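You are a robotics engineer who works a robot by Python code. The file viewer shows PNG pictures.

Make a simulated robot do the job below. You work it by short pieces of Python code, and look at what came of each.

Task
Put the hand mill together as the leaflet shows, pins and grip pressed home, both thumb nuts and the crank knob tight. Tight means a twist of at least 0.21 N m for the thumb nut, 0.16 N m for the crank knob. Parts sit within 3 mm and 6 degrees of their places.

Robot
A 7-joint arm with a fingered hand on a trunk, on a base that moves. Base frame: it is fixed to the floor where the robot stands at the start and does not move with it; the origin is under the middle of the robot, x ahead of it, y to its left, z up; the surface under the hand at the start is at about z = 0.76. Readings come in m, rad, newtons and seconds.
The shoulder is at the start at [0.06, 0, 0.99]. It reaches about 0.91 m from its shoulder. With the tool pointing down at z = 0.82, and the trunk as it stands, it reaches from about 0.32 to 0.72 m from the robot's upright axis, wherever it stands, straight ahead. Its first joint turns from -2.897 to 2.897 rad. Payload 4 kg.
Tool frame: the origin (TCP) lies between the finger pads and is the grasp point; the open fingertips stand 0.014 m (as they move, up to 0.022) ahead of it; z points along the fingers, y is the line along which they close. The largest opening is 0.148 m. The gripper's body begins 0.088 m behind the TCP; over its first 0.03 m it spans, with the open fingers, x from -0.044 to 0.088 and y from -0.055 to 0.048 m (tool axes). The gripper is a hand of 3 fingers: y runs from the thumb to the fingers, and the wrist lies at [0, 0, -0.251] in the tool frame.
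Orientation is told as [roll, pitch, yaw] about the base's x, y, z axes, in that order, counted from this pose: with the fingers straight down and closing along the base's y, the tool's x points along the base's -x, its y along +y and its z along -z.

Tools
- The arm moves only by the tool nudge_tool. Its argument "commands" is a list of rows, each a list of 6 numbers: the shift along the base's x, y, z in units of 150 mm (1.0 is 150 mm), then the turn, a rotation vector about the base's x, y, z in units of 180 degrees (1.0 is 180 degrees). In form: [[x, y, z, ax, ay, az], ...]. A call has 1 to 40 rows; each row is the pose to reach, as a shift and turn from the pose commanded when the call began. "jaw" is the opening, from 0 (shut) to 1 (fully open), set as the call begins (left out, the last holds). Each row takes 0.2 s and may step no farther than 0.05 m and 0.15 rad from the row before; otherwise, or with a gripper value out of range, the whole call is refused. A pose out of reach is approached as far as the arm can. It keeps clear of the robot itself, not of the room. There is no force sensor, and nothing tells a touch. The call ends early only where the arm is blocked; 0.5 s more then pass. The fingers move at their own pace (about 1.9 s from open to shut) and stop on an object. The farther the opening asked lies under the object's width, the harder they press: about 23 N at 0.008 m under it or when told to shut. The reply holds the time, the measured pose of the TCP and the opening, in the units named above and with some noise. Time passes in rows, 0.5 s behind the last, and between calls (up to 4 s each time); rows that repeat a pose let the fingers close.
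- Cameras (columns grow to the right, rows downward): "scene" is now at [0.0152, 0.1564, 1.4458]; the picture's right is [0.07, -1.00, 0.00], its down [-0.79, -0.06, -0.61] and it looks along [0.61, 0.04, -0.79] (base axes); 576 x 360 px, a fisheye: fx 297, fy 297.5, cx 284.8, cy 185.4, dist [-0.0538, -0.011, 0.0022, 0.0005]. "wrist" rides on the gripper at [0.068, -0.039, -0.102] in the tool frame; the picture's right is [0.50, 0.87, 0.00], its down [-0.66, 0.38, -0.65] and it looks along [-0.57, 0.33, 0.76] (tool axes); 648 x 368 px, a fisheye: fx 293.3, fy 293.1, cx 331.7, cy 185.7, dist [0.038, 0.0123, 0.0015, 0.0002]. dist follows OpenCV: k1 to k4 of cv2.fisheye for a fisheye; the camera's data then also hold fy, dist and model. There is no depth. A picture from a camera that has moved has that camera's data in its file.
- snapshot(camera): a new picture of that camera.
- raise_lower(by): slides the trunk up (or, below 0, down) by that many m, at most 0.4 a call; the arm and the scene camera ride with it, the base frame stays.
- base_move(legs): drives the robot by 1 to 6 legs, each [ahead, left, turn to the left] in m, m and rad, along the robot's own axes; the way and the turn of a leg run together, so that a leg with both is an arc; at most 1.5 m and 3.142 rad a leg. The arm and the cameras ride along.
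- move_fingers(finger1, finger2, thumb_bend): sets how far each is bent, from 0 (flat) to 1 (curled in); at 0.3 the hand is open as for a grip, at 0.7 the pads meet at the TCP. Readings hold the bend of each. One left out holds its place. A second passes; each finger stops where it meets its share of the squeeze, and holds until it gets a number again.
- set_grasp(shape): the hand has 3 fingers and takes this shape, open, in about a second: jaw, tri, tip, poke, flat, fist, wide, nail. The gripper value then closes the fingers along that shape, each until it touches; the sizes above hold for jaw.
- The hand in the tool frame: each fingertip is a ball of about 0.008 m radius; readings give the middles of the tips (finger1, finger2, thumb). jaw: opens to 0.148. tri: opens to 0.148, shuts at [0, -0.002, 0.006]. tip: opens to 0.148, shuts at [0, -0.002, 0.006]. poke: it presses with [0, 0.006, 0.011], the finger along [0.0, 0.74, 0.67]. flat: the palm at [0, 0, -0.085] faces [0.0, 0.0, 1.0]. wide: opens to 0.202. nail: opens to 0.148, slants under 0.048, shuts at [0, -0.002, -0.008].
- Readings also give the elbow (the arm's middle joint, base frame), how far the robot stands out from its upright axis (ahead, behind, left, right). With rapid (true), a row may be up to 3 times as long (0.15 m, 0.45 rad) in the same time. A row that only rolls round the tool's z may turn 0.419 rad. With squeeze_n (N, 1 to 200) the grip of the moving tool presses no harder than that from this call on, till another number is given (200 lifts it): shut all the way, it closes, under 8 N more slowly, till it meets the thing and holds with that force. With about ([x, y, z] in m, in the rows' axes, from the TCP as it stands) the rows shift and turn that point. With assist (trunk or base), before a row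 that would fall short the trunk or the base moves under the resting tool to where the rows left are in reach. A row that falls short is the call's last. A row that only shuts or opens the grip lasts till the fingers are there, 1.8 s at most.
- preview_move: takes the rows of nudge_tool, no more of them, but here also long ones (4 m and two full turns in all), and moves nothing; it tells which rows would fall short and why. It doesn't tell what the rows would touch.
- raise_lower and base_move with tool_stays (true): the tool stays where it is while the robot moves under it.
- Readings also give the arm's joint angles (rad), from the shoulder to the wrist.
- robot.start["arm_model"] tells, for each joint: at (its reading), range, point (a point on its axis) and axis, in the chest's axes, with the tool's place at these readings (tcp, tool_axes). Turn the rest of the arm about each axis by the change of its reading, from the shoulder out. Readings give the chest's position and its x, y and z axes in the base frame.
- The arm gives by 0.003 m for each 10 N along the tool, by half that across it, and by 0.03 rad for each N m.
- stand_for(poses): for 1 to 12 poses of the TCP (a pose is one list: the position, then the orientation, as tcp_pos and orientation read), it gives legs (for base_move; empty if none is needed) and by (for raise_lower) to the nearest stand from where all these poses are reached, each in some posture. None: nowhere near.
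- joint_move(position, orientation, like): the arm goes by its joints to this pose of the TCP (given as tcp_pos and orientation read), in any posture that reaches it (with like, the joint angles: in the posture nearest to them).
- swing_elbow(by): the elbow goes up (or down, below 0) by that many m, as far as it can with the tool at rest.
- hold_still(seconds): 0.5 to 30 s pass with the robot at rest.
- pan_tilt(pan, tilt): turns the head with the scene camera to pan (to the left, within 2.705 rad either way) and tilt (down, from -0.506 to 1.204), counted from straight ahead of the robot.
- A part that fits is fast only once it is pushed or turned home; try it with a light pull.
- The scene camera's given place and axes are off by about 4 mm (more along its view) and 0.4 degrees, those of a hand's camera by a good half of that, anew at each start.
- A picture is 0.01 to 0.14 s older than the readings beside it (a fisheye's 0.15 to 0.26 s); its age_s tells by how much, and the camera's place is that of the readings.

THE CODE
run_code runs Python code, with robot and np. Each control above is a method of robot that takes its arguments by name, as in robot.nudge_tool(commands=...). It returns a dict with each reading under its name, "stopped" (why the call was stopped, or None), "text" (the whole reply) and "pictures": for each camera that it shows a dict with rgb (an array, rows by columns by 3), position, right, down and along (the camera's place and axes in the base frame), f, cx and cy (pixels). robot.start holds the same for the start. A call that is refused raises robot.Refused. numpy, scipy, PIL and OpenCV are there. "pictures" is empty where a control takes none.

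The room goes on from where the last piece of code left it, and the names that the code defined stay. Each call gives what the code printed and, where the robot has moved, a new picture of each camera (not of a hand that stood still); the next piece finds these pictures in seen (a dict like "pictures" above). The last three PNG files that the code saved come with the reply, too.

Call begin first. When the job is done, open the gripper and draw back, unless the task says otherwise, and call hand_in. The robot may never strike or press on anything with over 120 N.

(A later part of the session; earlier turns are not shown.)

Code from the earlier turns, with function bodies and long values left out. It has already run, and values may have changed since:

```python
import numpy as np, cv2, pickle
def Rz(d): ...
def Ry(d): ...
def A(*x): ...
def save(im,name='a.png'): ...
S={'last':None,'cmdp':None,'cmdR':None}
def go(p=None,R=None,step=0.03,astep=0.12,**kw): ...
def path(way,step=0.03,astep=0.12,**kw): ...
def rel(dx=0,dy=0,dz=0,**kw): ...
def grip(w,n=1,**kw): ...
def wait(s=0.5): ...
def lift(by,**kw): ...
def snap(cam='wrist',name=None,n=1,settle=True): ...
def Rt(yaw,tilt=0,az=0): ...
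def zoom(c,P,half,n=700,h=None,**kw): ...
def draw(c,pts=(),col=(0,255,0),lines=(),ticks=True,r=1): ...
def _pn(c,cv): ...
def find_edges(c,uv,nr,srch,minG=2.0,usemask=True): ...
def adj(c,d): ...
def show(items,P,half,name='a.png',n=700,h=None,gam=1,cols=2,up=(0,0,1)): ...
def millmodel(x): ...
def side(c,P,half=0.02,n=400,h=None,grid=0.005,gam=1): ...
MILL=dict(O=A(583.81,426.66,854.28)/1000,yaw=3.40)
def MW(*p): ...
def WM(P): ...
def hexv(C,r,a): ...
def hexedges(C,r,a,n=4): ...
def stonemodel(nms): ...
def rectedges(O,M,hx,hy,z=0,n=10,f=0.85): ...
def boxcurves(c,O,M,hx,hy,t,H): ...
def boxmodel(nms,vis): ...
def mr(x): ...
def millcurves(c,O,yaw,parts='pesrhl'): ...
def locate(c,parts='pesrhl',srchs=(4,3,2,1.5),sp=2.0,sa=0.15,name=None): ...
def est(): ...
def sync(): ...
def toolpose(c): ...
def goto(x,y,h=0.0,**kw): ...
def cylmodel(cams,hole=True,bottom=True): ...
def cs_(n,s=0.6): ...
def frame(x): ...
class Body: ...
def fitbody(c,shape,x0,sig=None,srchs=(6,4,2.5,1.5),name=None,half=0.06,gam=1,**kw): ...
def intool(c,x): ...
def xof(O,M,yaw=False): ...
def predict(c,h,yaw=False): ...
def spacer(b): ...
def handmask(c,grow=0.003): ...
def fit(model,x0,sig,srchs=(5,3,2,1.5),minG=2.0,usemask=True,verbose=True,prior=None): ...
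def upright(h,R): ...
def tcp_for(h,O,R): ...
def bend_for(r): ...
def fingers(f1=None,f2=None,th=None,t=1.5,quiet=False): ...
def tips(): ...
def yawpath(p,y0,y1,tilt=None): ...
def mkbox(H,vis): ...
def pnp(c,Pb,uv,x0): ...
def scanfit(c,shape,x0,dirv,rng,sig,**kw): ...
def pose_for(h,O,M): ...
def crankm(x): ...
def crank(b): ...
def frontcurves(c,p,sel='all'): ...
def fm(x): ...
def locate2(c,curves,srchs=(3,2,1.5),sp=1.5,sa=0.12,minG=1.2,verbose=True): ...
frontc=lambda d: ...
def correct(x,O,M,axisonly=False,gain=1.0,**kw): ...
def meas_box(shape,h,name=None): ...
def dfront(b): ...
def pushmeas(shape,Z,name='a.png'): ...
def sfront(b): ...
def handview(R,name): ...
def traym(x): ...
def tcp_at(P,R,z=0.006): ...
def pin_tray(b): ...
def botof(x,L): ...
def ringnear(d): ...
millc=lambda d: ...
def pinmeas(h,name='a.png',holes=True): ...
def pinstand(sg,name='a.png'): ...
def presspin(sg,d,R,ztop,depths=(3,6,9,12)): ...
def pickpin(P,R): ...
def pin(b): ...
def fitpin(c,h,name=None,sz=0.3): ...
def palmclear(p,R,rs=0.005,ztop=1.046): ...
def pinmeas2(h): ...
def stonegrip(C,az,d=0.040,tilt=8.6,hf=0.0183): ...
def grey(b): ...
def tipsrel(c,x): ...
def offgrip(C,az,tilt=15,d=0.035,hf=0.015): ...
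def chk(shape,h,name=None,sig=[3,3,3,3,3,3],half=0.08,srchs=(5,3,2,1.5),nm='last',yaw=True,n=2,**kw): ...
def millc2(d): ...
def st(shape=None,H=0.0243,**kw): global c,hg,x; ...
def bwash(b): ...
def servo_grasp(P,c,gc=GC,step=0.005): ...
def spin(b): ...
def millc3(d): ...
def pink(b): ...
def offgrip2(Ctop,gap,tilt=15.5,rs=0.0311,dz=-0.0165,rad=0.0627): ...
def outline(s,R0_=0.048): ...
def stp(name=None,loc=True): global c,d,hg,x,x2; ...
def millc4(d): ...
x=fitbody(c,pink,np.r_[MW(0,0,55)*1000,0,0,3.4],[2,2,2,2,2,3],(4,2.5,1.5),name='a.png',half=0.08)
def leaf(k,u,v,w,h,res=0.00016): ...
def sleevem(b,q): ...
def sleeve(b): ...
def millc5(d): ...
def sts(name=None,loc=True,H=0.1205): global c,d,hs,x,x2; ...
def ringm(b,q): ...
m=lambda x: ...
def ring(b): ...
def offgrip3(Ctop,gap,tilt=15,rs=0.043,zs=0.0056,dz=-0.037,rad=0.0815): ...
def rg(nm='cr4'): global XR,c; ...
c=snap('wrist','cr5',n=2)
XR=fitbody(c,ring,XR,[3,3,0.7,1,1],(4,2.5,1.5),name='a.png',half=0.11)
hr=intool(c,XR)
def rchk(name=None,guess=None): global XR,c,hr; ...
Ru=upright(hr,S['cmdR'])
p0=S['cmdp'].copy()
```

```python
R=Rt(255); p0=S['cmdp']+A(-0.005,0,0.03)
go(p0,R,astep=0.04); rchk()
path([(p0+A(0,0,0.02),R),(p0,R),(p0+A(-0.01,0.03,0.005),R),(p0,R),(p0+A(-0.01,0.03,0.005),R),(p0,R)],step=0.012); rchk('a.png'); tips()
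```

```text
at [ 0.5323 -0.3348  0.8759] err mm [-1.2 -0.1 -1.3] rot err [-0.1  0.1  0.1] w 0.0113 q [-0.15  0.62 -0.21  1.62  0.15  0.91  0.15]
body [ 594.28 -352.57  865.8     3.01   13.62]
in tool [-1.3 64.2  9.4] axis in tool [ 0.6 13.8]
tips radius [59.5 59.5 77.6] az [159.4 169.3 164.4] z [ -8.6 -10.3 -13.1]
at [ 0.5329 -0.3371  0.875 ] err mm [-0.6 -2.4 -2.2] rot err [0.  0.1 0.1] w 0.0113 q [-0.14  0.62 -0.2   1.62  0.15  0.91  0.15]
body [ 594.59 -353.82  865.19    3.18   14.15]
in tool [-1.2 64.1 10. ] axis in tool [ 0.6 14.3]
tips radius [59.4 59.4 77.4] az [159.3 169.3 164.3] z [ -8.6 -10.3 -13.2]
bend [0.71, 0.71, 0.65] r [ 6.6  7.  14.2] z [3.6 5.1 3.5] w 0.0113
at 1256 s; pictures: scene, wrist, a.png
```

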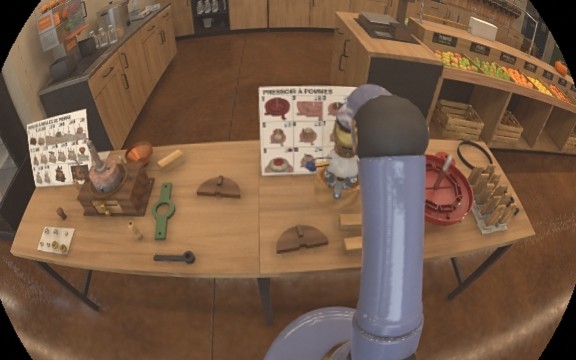

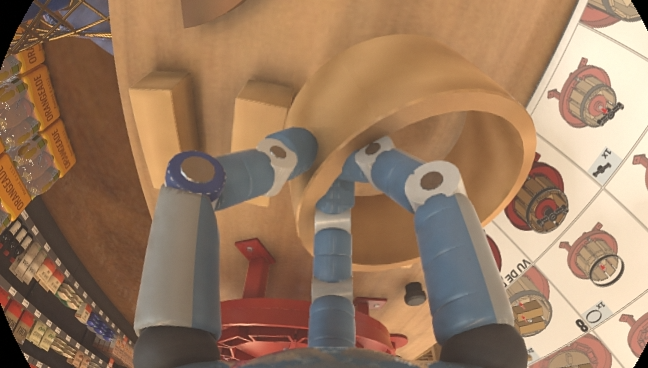

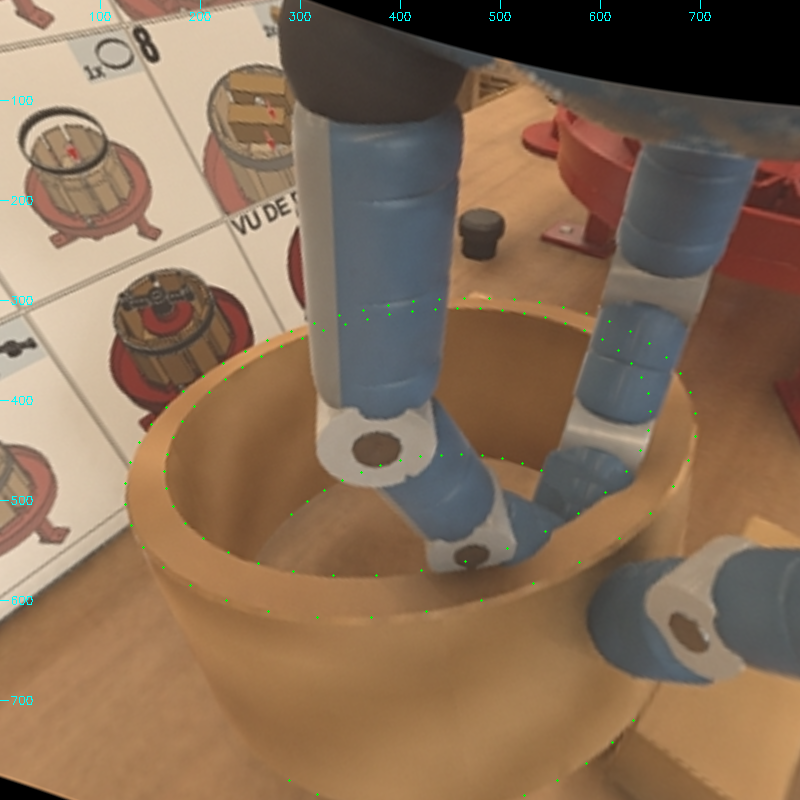

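```python
go(A(0.50,-0.34,0.96),step=0.015)
goto(-0.03,0.10); rchk()
lift(0.08)
goto(-0.03,0.30,tool_stays=True); rchk('a.png'); tips()
```

```text
at [ 0.5003 -0.3421  0.9591] err mm [ 0.3 -2.1 -0.9] rot err [-0.2 -0.1  0.1] w 0.0113 q [-0.16  0.42 -0.22  1.67  0.1   1.06  0.17]
t 1260.8 tcp [0.4942, 0.0898, 0.9603] rpy [   0.     0.1 -104.7] w 0.0113 bend [0.71, 0.71, 0.65] q [-0.16  0.42 -0.22  1.67  0.1   1.06  0.17] stop None
[-0.0355, 0.0902, 0.006]
body [556.64  72.32 948.39   3.23  14.58]
in tool [-1.1 64.2 10.6] axis in tool [ 0.6 14.7]
tips radius [59.6 59.6 77.6] az [159.7 169.6 164.6] z [ -8.4 -10.1 -13.2]
t 1263.3 tcp [0.4962, 0.0878, 1.0382] rpy [   0.     0.1 -104.7] w 0.0113 bend [0.71, 0.71, 0.65] q [-0.16  0.42 -0.22  1.67  0.1   1.06  0.17] stop None
t 1268.2 tcp [0.4962, 0.0875, 1.0387] rpy [   0.1    0.  -104.9] w 0.0113 bend [0.71, 0.71, 0.65] q [ 0.24  0.54 -0.28  1.49  0.16  1.13 -0.28] stop None
[-0.0306, 0.3021, 0.003]
body [ 557.13   71.71 1028.1     3.5    14.9 ]
in tool [-1.2 64.1 11.1] axis in tool [ 0.5 15.1]
tips radius [59.6 59.6 77.6] az [159.5 169.4 164.4] z [ -8.3 -10.  -13.3]
bend [0.71, 0.71, 0.65] r [ 6.6  7.  14.2] z [3.6 5.1 3.5] w 0.0113
at 1269 s; pictures: scene, wrist, a.png
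```

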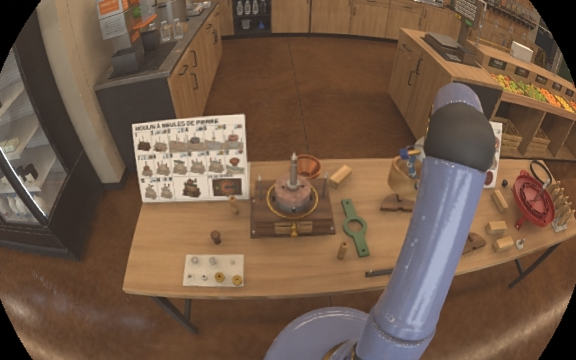

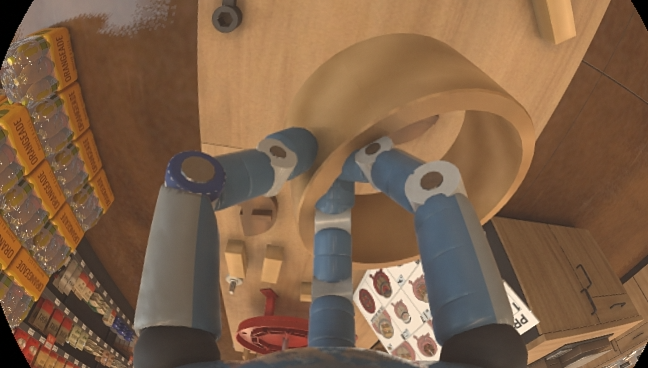

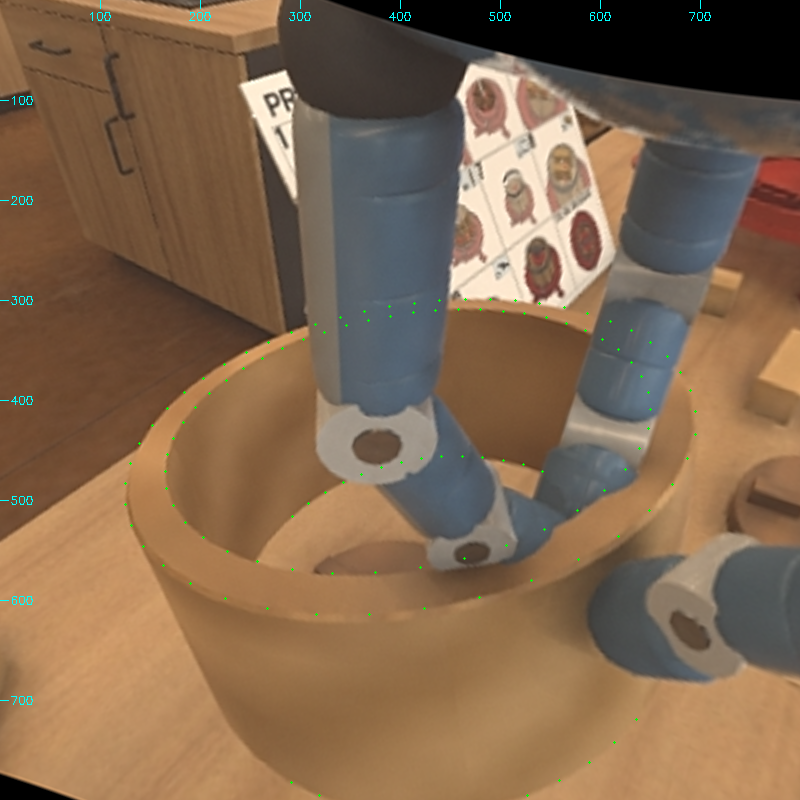

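```python
R=Rt(262)
go(A(0.50,0.12,1.165),R,step=0.015)
p1=tcp_for(hr,MW(8,0,0),R); p1[2]=1.165
go(p1,R,step=0.015); rchk()
Ru=upright(hr,R); p2=tcp_for(hr,MW(0,0,160),Ru)
pm=tcp_for(hr,MW(8,0,215),R)
path([(pm,R,0.012),(p2,Ru,0.008)],astep=0.04); rchk('a.png')
O,M=frame(XR); print(WM(O),WM(O-M[:,2]*0.0646))
```

```text
at [0.4991 0.1201 1.1662] err mm [-0.9  0.1  1.2] rot err [ 0.  -0.2 -0.1] w 0.0113 q [ 0.21  0.44 -0.26  1.24  0.11  1.46 -0.3 ]
at [0.5277 0.4359 1.1651] err mm [-0.7 -1.3  0.1] rot err [-0.1 -0.   0. ] w 0.0113 q [-0.32  0.48 -0.09  1.17  0.04  1.49  0.38]
body [ 591.29  426.36 1153.24    1.9    15.72]
in tool [-1.4 64.  11.7] axis in tool [ 0.3 15.6]
tips radius [59.5 59.4 77.4] az [166.1 176.  171.1] z [ -8.3 -10.  -13.4]
at [0.5186 0.4364 1.008 ] err mm [-1.3 -0.6 -0.1] rot err [-0.2 -0.1 -0.3] w 0.0113 q [-0.44  0.4  -0.14  1.83 -0.1   0.66  0.54]
body [ 582.14  426.31 1012.42    0.18    0.75]
in tool [-1.5 63.6 13.1] axis in tool [ 0.1 16.3]
tips radius [59.5 59.4 77.4] az [166.  175.9 171. ] z [ -7.6  -9.2 -12.9]
[ -1.6911  -0.2538 158.1411] [-2.521   0.0015 93.547 ]
at 1281 s; pictures: scene, wrist, a.png
```

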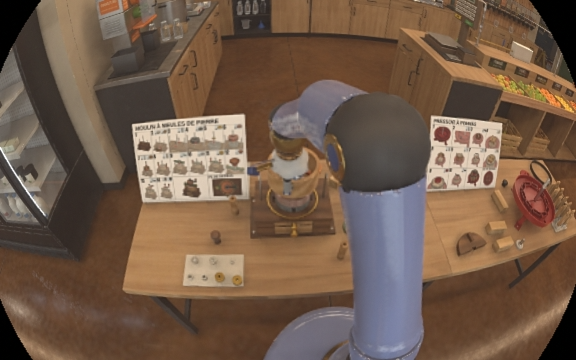

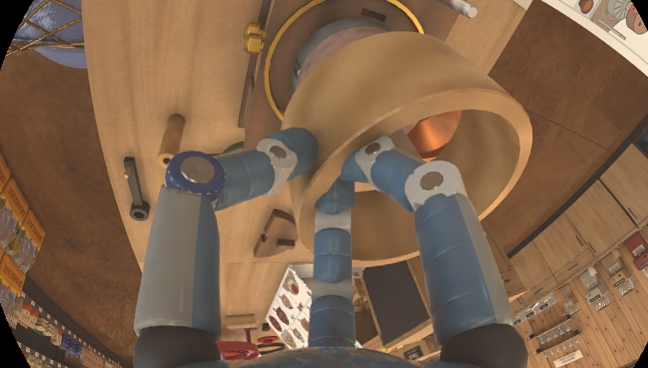

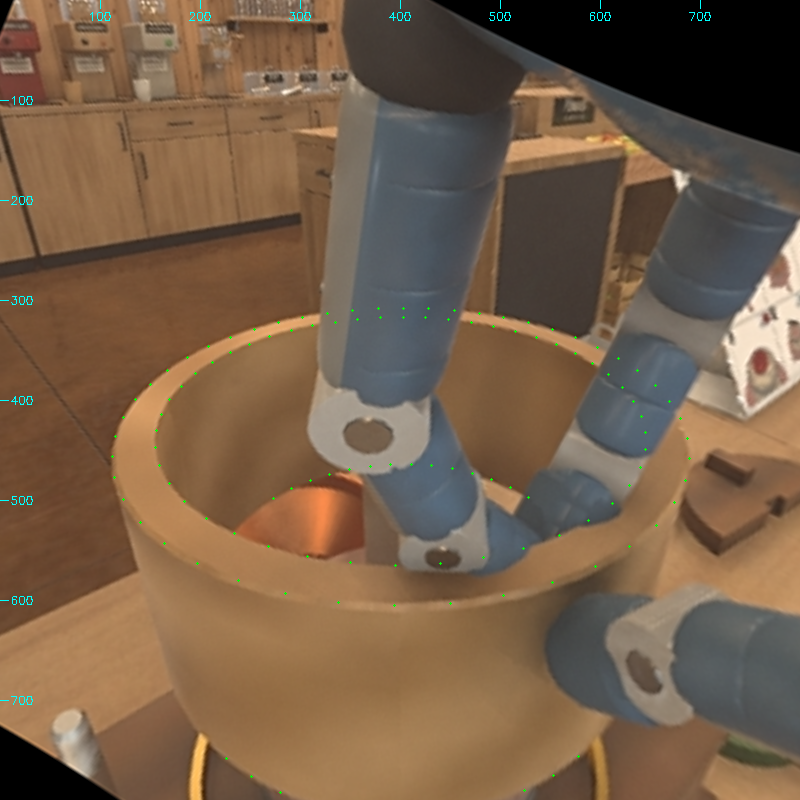

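```python
def rbot(x): O,M=frame(x); return O-M[:,2]*0.0646
e=MW(0,0,0)-rbot(XR); rel(e[0],e[1],-0.03,step=0.006); rchk()
e=MW(0,0,22)-rbot(XR); print(e); rel(e[0],e[1],e[2],step=0.005); rchk()
def millc6(d):
    b=Body(d,MILL['O'],Rz(MILL['yaw']))
    return [b.near(5.33,79.57,70,24)]+b.sil(85,150,10.8,14)+millcurves(d,MILL['O'],MILL['yaw'],'e')[:2]+[b.seg((-82.68,-60,0),(-82.68,115,0),20)]
d=locate2(c,millc6); x2=fitbody(d,ring,XR,[2,2,2,2,2],(2.5,1.5))
for xx in (XR,x2): print(WM(xx[:3]/1000),WM(rbot(xx)))
show([(d,millc6(d)+ring(Body(d,*frame(x2))))],MW(-20,0,40),0.13,'a.png',1100)
```

```text
at [0.5207 0.4369 0.9777] err mm [-1.7 -0.2 -0.4] rot err [-0.1  0.1 -0.1] w 0.0113 q [-0.44  0.46 -0.14  1.85 -0.1   0.58  0.55]
body [584.2  426.78 982.38   0.21   1.12]
in tool [-1.3 63.8 13.1] axis in tool [ 0.2 16.6]
tips radius [59.6 59.5 77.4] az [166.1 176.  171.1] z [ -8.   -9.6 -13.4]
[ 0.0009 -0.0004 -0.0415]
at [0.5221 0.4362 0.9367] err mm [-1.2 -0.6  0.1] rot err [-0.1  0.1 -0.1] w 0.0113 q [-0.44  0.54 -0.14  1.88 -0.1   0.48  0.56]
body [586.97 426.49 940.89   0.26   1.17]
in tool [-1.3 63.8 13.3] axis in tool [ 0.1 16.7]
tips radius [59.7 59.6 77.5] az [166.1 176.  171.1] z [ -7.9  -9.5 -13.3]
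fit n 45 of 92 med 0.20 in0.5 0.82 sd [0.36 0.3  0.53 0.08 0.12 0.12]
camera correction [ 1.15  0.25 -2.29 -0.07 -0.03 -0.06]
fit n 67 of 122 med 0.24 in0.5 0.81 sd [0.11 0.07 0.1  0.08 0.08]
body [587.97 426.4  938.82   0.28   1.1 ]
[ 3.1457 -0.3541 86.6141] [ 1.8508  0.0163 22.0281]
[ 4.1393 -0.5049 84.5405] [ 2.9254 -0.1147 19.9531]
at 1286 s; pictures: scene, wrist, a.png
```

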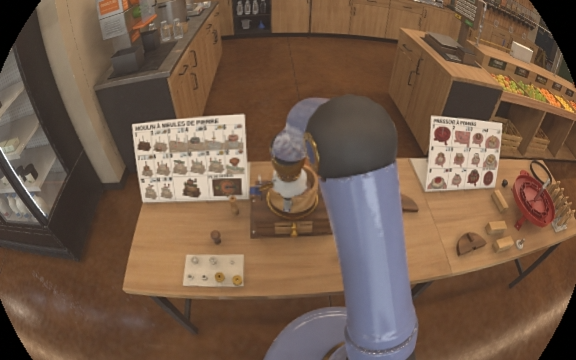

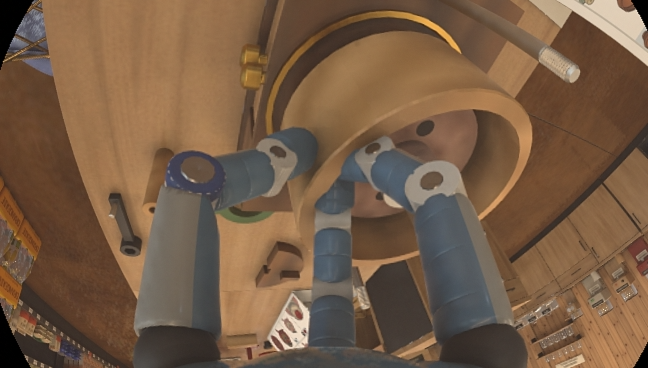

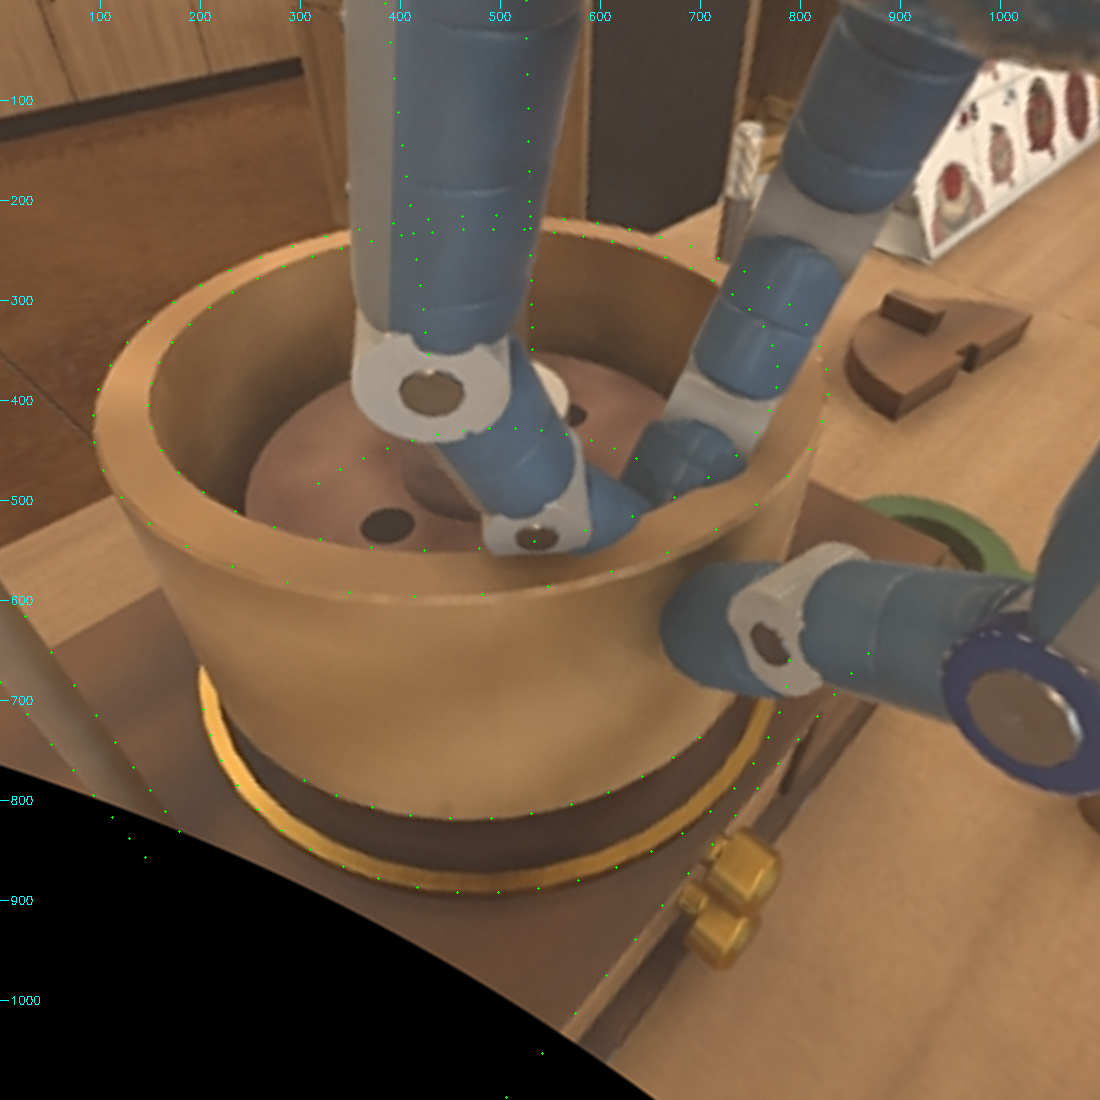

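```python
def millc7(d):
    b=Body(d,MILL['O'],Rz(MILL['yaw']))
    return [b.near(5.33,79.57,65,24)]+b.sil(25,88,3.9,12,cy=97.74)+[b.circ(55.2,5.85,10,cx=-0.3,cy=28.9)]
d=locate2(c,millc7,srchs=(2.5,1.5),sp=1.0); x2=fitbody(d,ring,XR,[2,2,2,2,2],(2.5,1.5))
for xx in (XR,x2): print(WM(xx[:3]/1000),WM(rbot(xx)))
b=Body(d,MILL['O'],Rz(MILL['yaw']))
save([draw(zoom(k,MW(-40,66,10),0.03,700),millc7(k)+[Body(k,MILL['O'],Rz(MILL['yaw'])).near(5.33,75,65,24)]) for k in(c,d)],'a.png')
save([draw(zoom(k,MW(0,97,70),0.05,700),millc7(k)) for k in(c,d)],'b.png')
```

```text
fit n 55 of 58 med 0.13 in0.5 0.98 sd [0.34 0.35 0.27 0.07 0.11 0.15]
camera correction [-0.42 -0.11 -0.87 -0.1   0.    0.09]
fit n 68 of 122 med 0.25 in0.5 0.78 sd [0.1  0.07 0.1  0.08 0.08]
body [586.65 426.35 940.2    0.21   1.15]
[ 3.1457 -0.3541 86.6141] [ 1.8508  0.0163 22.0281]
[ 2.8122 -0.4794 85.9199] [ 1.532  -0.1688 21.3333]
at 1286 s; pictures: a.png, b.png
```

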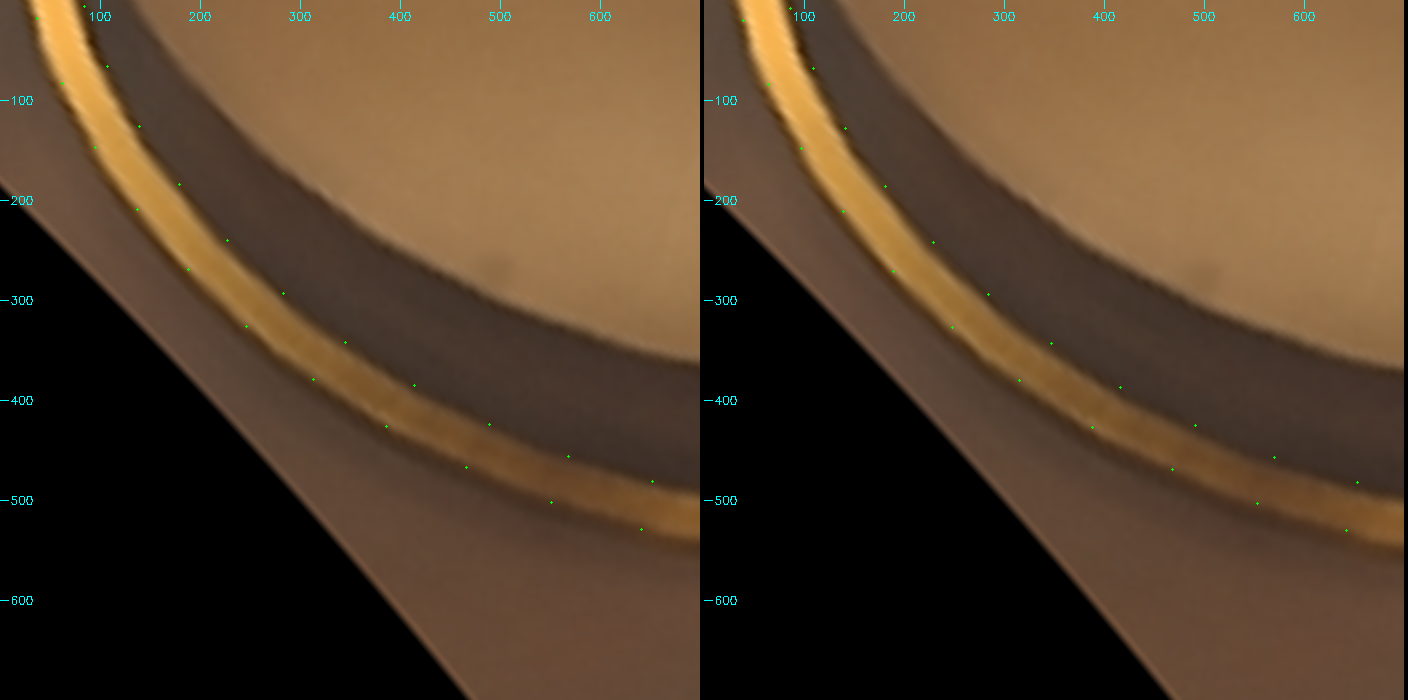

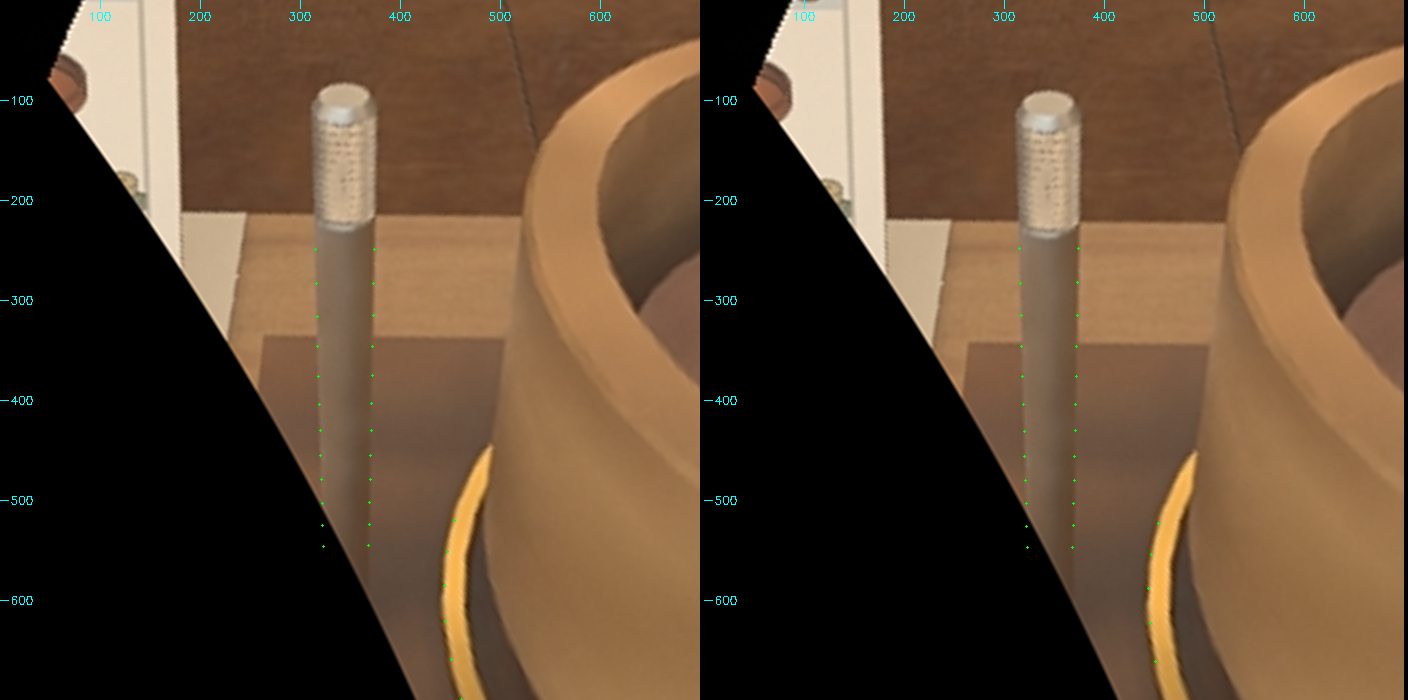

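```python
Mt=Rz(-8)@Ry(2.4)@Rz(8)
xm=(XR+x2)/2
correct(xm,MW(0,0,11)+Mt[:,2]*0.0646,Mt,axisonly=True,step=0.003); rchk(); print(WM(rbot(XR)))
e=MW(0,0,5.3)-rbot(XR); rel(e[0]*0.7,e[1]*0.7,e[2],step=0.002); rchk('a.png'); print(WM(rbot(XR)))
```

```text
at [0.5222 0.4355 0.9282] err mm [-0.7 -1.1  1. ] rot err [-0.2 -0.2 -0.1] w 0.0113 q [-0.42  0.56 -0.13  1.86 -0.09  0.49  0.55]
body [585.9  425.74 930.77   0.44   1.92]
in tool [-1.5 63.6 13.4] axis in tool [-0.  16.5]
tips radius [59.6 59.4 77.4] az [166.  175.9 171. ] z [ -7.5  -9.1 -12.9]
[-0.102  -0.4232 11.9285]
at [0.5225 0.4359 0.9222] err mm [-0.5 -1.   1.6] rot err [-0.2 -0.2 -0.1] w 0.0113 q [-0.43  0.58 -0.13  1.86 -0.09  0.47  0.55]
body [586.35 426.3  924.49   0.28   1.25]
in tool [-1.3 63.3 13.8] axis in tool [ 0.  15.9]
tips radius [59.4 59.  77.3] az [166.1 175.1 171.1] z [ -6.5  -8.  -11.7]
[ 1.1238 -0.113   5.6248]
at 1289 s; pictures: scene, wrist, a.png
```

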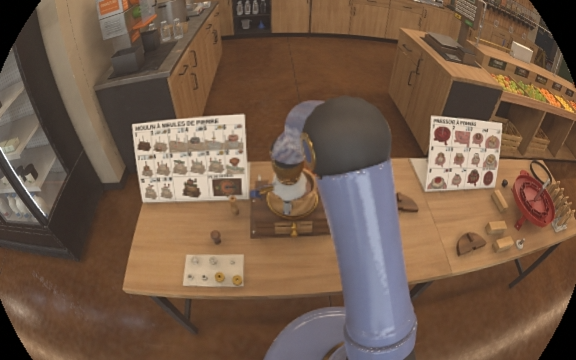

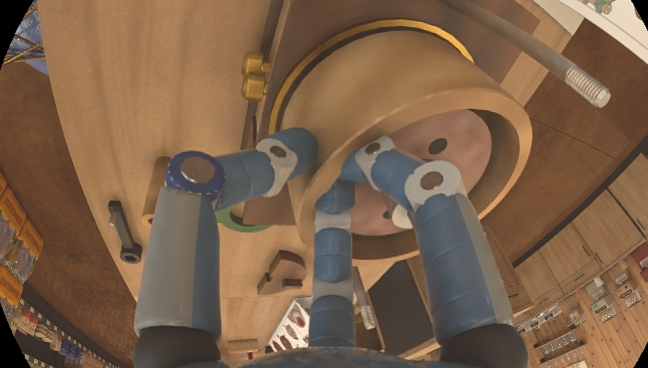

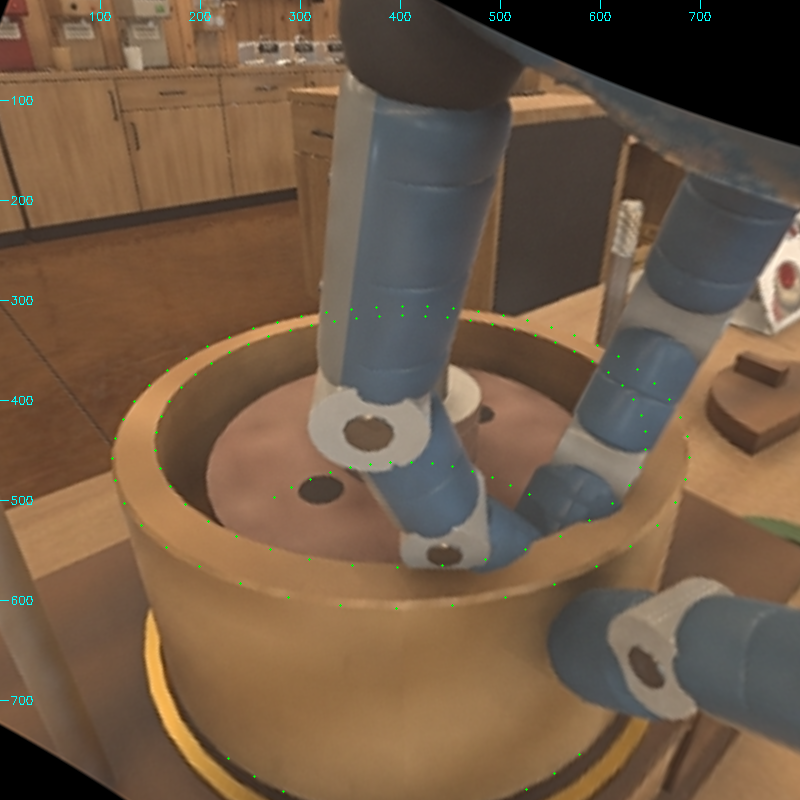

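```python
rel(-0.0013,0,0.0003,step=0.001); rchk(); print(WM(rbot(XR)))
grip(0.018); grip(0.026); wait(0.5); tips()
rel(0.001,0,0.02,step=0.004)
c=snap('wrist','cr9',n=3); XR=fitbody(c,ring,np.r_[MW(0,0,65)*1000,0,0],[3,3,3,2,2],(5,3,2,1.5),name='a.png',half=0.11); print(WM(XR[:3]/1000),WM(rbot(XR)))
```

```text
at [0.5209 0.4378 0.9217] err mm [-0.8  0.9  0.8] rot err [-0.2 -0.2 -0.1] w 0.0114 q [-0.43  0.58 -0.13  1.87 -0.1   0.47  0.55]
body [584.99 427.33 923.7    0.41   1.4 ]
in tool [-1.3 63.3 13.9] axis in tool [-0. 16.]
tips radius [59.4 59.  77.3] az [166.1 175.1 171.1] z [ -6.5  -8.  -11.7]
[-0.3325  1.1535  4.8445]
at [0.5208 0.438  0.9216] err mm [-0.9  1.1  0.7] rot err [-0.2 -0.2 -0.1] w 0.0185 q [-0.43  0.58 -0.13  1.87 -0.1   0.47  0.55]
at [0.521  0.4379 0.9218] err mm [-0.7  1.   0.9] rot err [-0.2 -0.2 -0.1] w 0.0311 q [-0.43  0.58 -0.13  1.87 -0.1   0.47  0.55]
bend [0.63, 0.64, 0.63] r [20.5 18.6 21.2] z [5.7 4.6 6.4] w 0.0254
at [0.5214 0.4366 0.9432] err mm [-1.3 -0.3  2.3] rot err [-0.2 -0.2 -0.1] w 0.0265 q [-0.43  0.54 -0.13  1.86 -0.09  0.52  0.55]
fit n 72 of 122 med 0.20 in0.5 0.78 sd [0.09 0.07 0.12 0.09 0.1 ]
body [583.5  427.29 920.08   0.19   0.04]
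[-0.2751  0.645  65.7992] [-0.311   0.8574  1.1995]
at 1295 s; pictures: scene, wrist, a.png
```

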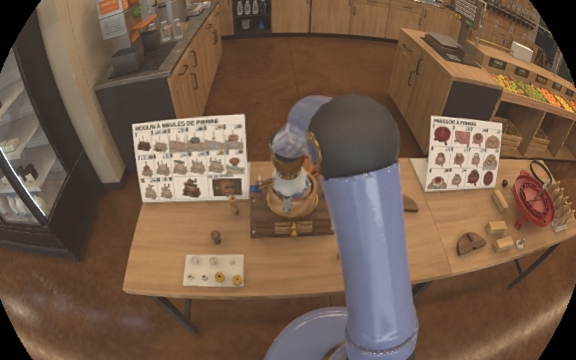

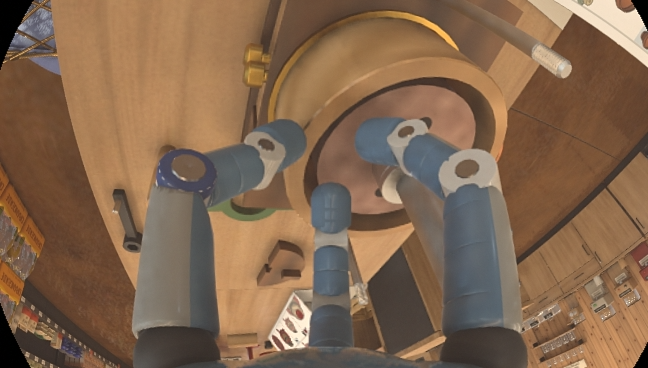

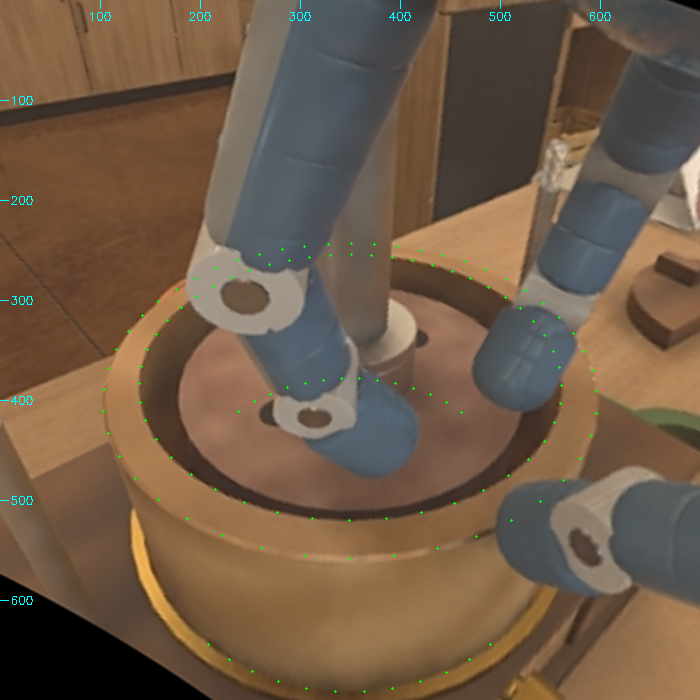

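```python
go(S['cmdp']+A(-0.04,0.005,0.05),step=0.015)
go(A(0.43,0.36,1.02),Rt(300)); grip(0.05)
R=Rt(363.4)
go(A(0.425,0.274,0.885),R)
def pickcyl(shape,x0,depth,R,w0=0.05,sq=23,gc=A(-0.3,1.5,6.0)/1000,name='a.png',half=0.05):
    global c
    c=snap('wrist','pc0',n=2); x=fitbody(c,shape,x0,[3,3,0.7,.2,.2]+[3]*(len(x0)-5),(5,3,2,1.5))
    servo_grasp(x[:3]/1000+A(0,0,-depth),c,gc,step=0.012)
    c=snap('wrist','pc1',n=3); x=fitbody(c,shape,x,[3,3,0.7,.2,.2]+[3]*(len(x0)-5),(4,2.5,1.5),name=name,half=half)
    p,R_=toolpose(c); e=x[:3]/1000+A(0,0,-depth)-(p+R_@gc)
    if np.linalg.norm(e)>0.0008:
        servo_grasp(x[:3]/1000+A(0,0,-depth),c,gc)
        c=snap('wrist','pc1',n=3); x=fitbody(c,shape,x,[3,3,0.7,.2,.2]+[3]*(len(x0)-5),(4,2.5,1.5))
    h=intool(c,x); print('in tool',h[0]*1000); return x,h
xs1,hs=pickcyl(spacer,[424.9,274.0,839.5,0,0],0.012,R)
```

```text
at [0.4821 0.4402 0.9902] err mm [-0.6 -1.7 -0.7] rot err [-0.2 -0.3 -0.1] w 0.0265 q [-0.49  0.36 -0.15  1.96 -0.12  0.6   0.6 ]
at [0.4301 0.3607 1.0191] err mm [ 0.1  0.7 -0.9] rot err [ 0.  -0.3 -0.2] w 0.0265 q [-0.13  0.26  0.01  1.97 -0.    0.9  -0.37]
at [0.4301 0.3607 1.019 ] err mm [ 0.1  0.7 -1. ] rot err [-0.1 -0.4 -0.3] w 0.0493 q [-0.13  0.26  0.01  1.97 -0.    0.9  -0.37]
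at [0.4236 0.2736 0.8847] err mm [-1.4 -0.4 -0.3] rot err [0.2 0.1 0.2] w 0.0493 q [ 0.2   0.53  0.15  2.09 -0.14  0.53 -1.58]
fit n 75 of 76 med 0.14 in0.5 0.92 sd [0.21 0.13 0.45 0.11 0.12]
body [424.35 273.73 839.77   0.12  -0.1 ]
shift [ -0.24  -1.41 -50.66]
at [0.4227 0.273  0.8349] err mm [-2.1  0.4  0.6] rot err [ 0.1  0.1 -0. ] w 0.0493 q [ 0.18  0.66  0.12  2.09 -0.18  0.41 -1.55]
fit n 73 of 76 med 0.20 in0.5 0.79 sd [0.2  0.13 0.31 0.1  0.11]
body [423.26 274.23 839.69   0.07  -0.14]
in tool [-0.2554  1.2683 -5.4351]
at 1304 s; pictures: scene, wrist, a.png
```

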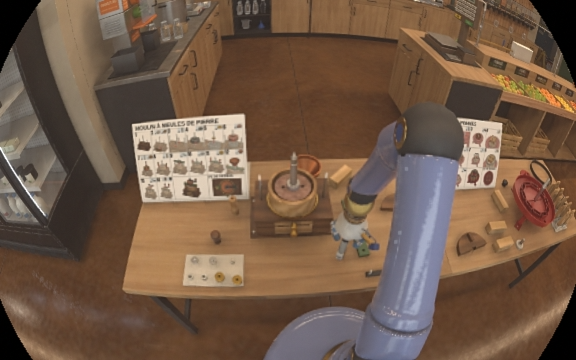

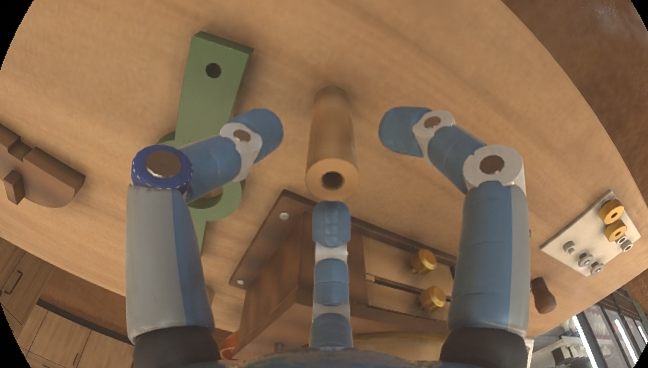

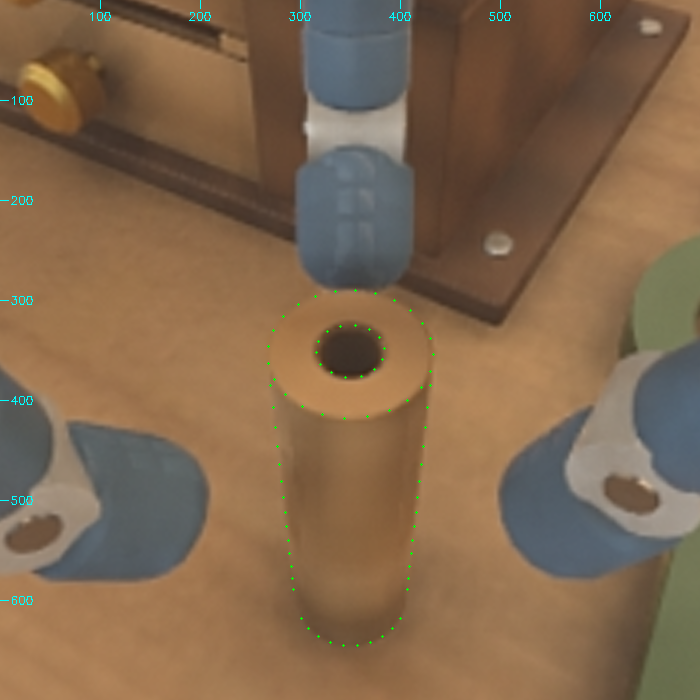

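```python
grip(0.030,squeeze_n=15); grip(0.0,n=2); wait(0.5); tips()
rel(0,0,0.02,step=0.005)
def spc(name=None,H=0.0797,loc=None):
    global c,x,hs,d,x2
    c,x,hs=chk(spacer,hs,name=name,sig=[2,2,0.7,3,3],srchs=(5,3,2,1.5),yaw=False,half=0.05,n=3); x2=x
    O,M=frame(x); print('raw top',np.round(WM(O),2),'bottom',np.round(WM(O-M[:,2]*H),2))
    if loc is not None:
        d=locate2(c,loc,srchs=(2.5,1.5),sp=1.0); x2=fitbody(d,spacer,x,[2,2,0.7,3,3],(2.5,1.5),verbose=False)
        O,M=frame(x2); print('loc top',np.round(WM(O),2),'bottom',np.round(WM(O-M[:,2]*H),2))
spc('a.png')
Ru=upright(hs,S['cmdR']); p1=tcp_for(hs,MW(0,-97.74,109.2+8+79.7),Ru)
path([(A(0.43,0.28,p1[2]+0.01),Ru),(p1+A(0,0,0.01),Ru),(p1,Ru,0.005)],step=0.025)
def studc(sy,z0=10,z1=75):
    def f(d):
        b=Body(d,MILL['O'],Rz(MILL['yaw']))
        return b.sil(z0,z1,3.9,12,cy=sy*97.74)+[b.seg((-82.68,sy*60,0),(-82.68,sy*117,0),10),b.seg((-78,sy*119.61,0),(78,sy*119.61,0),20),b.near(5.33,79.57,60,20)]
    return f
spc(loc=studc(-1))
show([(d,studc(-1)(d)+spacer(Body(d,*frame(x2))))],MW(0,-97,80),0.12,'b.png',1000)
```

```text
at [0.4226 0.2728 0.8352] err mm [-2.2  0.2  0.9] rot err [ 0.1  0.1 -0. ] w 0.03 q [ 0.18  0.66  0.12  2.09 -0.18  0.41 -1.55]
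at [0.4226 0.2728 0.8351] err mm [-2.2  0.2  0.8] rot err [ 0.1  0.1 -0. ] w 0.0187 q [ 0.18  0.66  0.12  2.09 -0.18  0.41 -1.55]
bend [0.66, 0.65, 0.65] r [16.4 18.1 15.6] z [5.1 4.  4.5] w 0.0188
at [0.4236 0.2717 0.8554] err mm [-1.2 -0.9  1.1] rot err [ 0.1  0.1 -0. ] w 0.0188 q [ 0.19  0.6   0.13  2.09 -0.17  0.46 -1.55]
fit n 51 of 76 med 0.18 in0.5 0.78 sd [0.25 0.17 0.33 0.15 0.16]
body [424.2  273.07 860.84   0.56  -0.22]
in tool [-0.22  0.81 -6.24] drot [-0.46 -0.07  0.06]
raw top [-168.44 -143.86    6.56] bottom [-168.08 -143.1   -73.13]
at [0.5884 0.3274 1.0438] err mm [-1.  -0.8 -1.1] rot err [-0.1  0.  -0. ] w 0.0193 q [ 0.09  0.69  0.23  1.21 -0.16  1.27 -1.48]
fit n 52 of 76 med 0.17 in0.5 0.81 sd [0.21 0.15 0.3  0.11 0.12]
body [ 588.07  326.46 1050.47    1.65   -0.94]
in tool [ 0.58 -0.84 -7.08] drot [-1.67 -1.16 -0.02]
raw top [  -1.69 -100.27  196.19] bottom [ -0.25 -98.06 116.54]
fit n 58 of 74 med 0.14 in0.5 0.90 sd [0.53 0.48 0.7  0.1  0.1  0.11]
camera correction [ 0.38 -0.18 -0.11  0.06  0.03  0.13]
body [ 588.13  326.41 1050.64    1.77   -0.96]
loc top [  -1.63 -100.33  196.36] bottom [ -0.15 -97.95 116.71]
at 1313 s; pictures: scene, wrist, a.png, b.png
```

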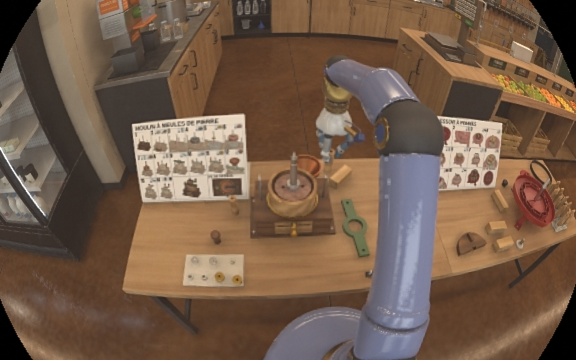

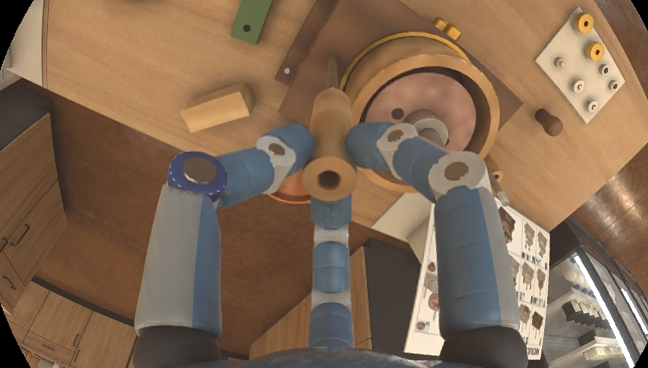

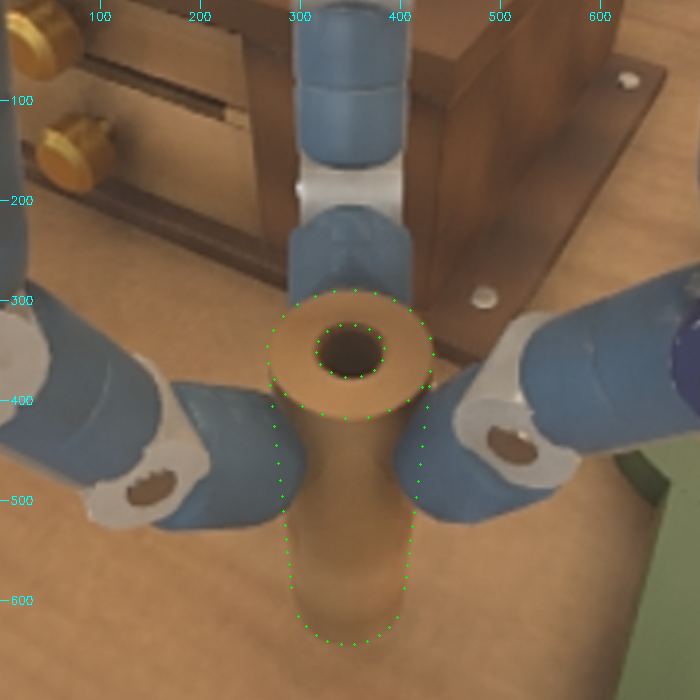

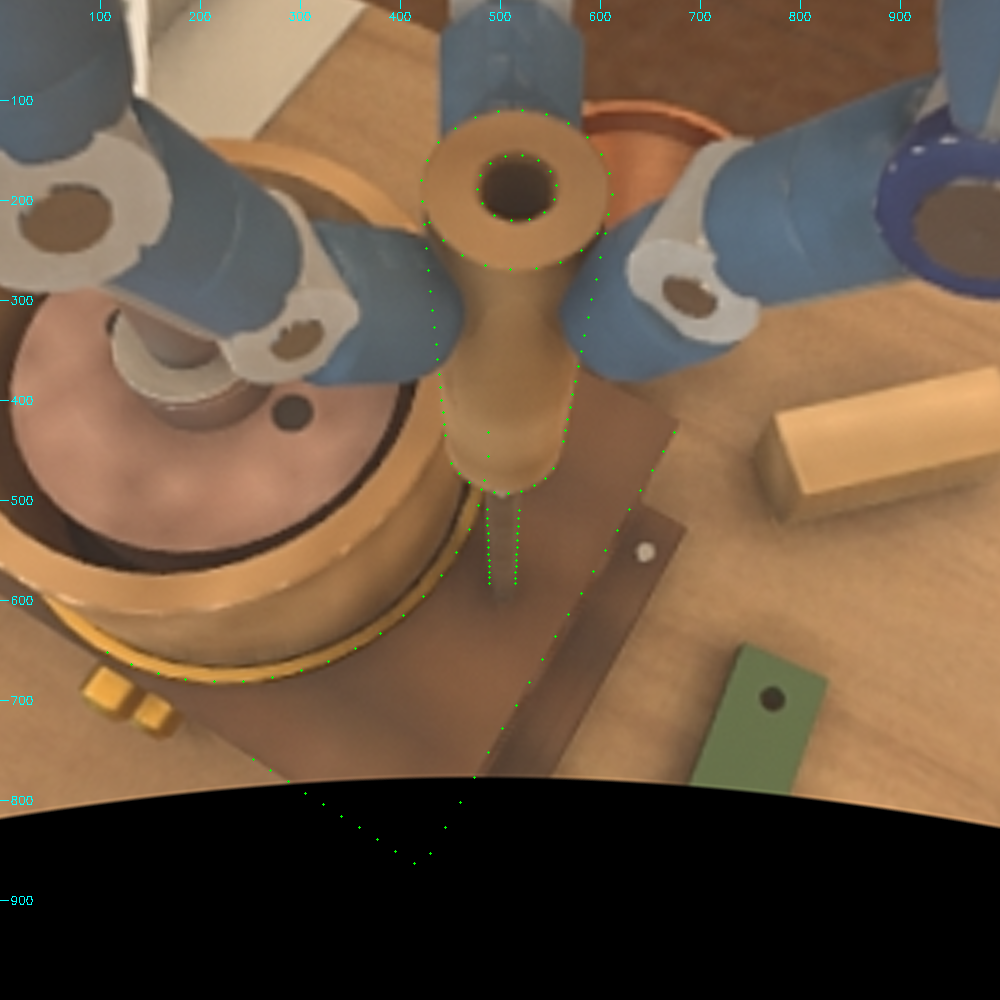

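```python
correct((x+x2)/2,MW(0,-97.74,109.2+4+79.7),np.eye(3),axisonly=True,step=0.003); spc(loc=studc(-1))
```

```text
at [0.5892 0.3301 1.0413] err mm [-1.6 -0.6 -0.2] rot err [-0.1 -0.   0.1] w 0.0196 q [ 0.06  0.71  0.22  1.18 -0.18  1.29 -1.46]
fit n 53 of 76 med 0.20 in0.5 0.83 sd [0.21 0.15 0.32 0.11 0.12]
body [ 589.26  329.98 1048.     -0.5     0.09]
in tool [ 0.47 -0.86 -7.27] drot [0.43 0.29 0.01]
raw top [ -0.29 -96.83 193.72] bottom [ -0.46 -97.51 114.03]
fit n 61 of 74 med 0.13 in0.5 0.90 sd [0.51 0.45 0.68 0.1  0.1  0.1 ]
camera correction [ 0.28 -0.56 -0.2   0.03  0.03  0.06]
body [ 589.31  329.41 1047.99   -0.4     0.07]
loc top [ -0.28 -97.4  193.71] bottom [ -0.41 -97.95 114.01]
at 1315 s; pictures: scene, wrist
```

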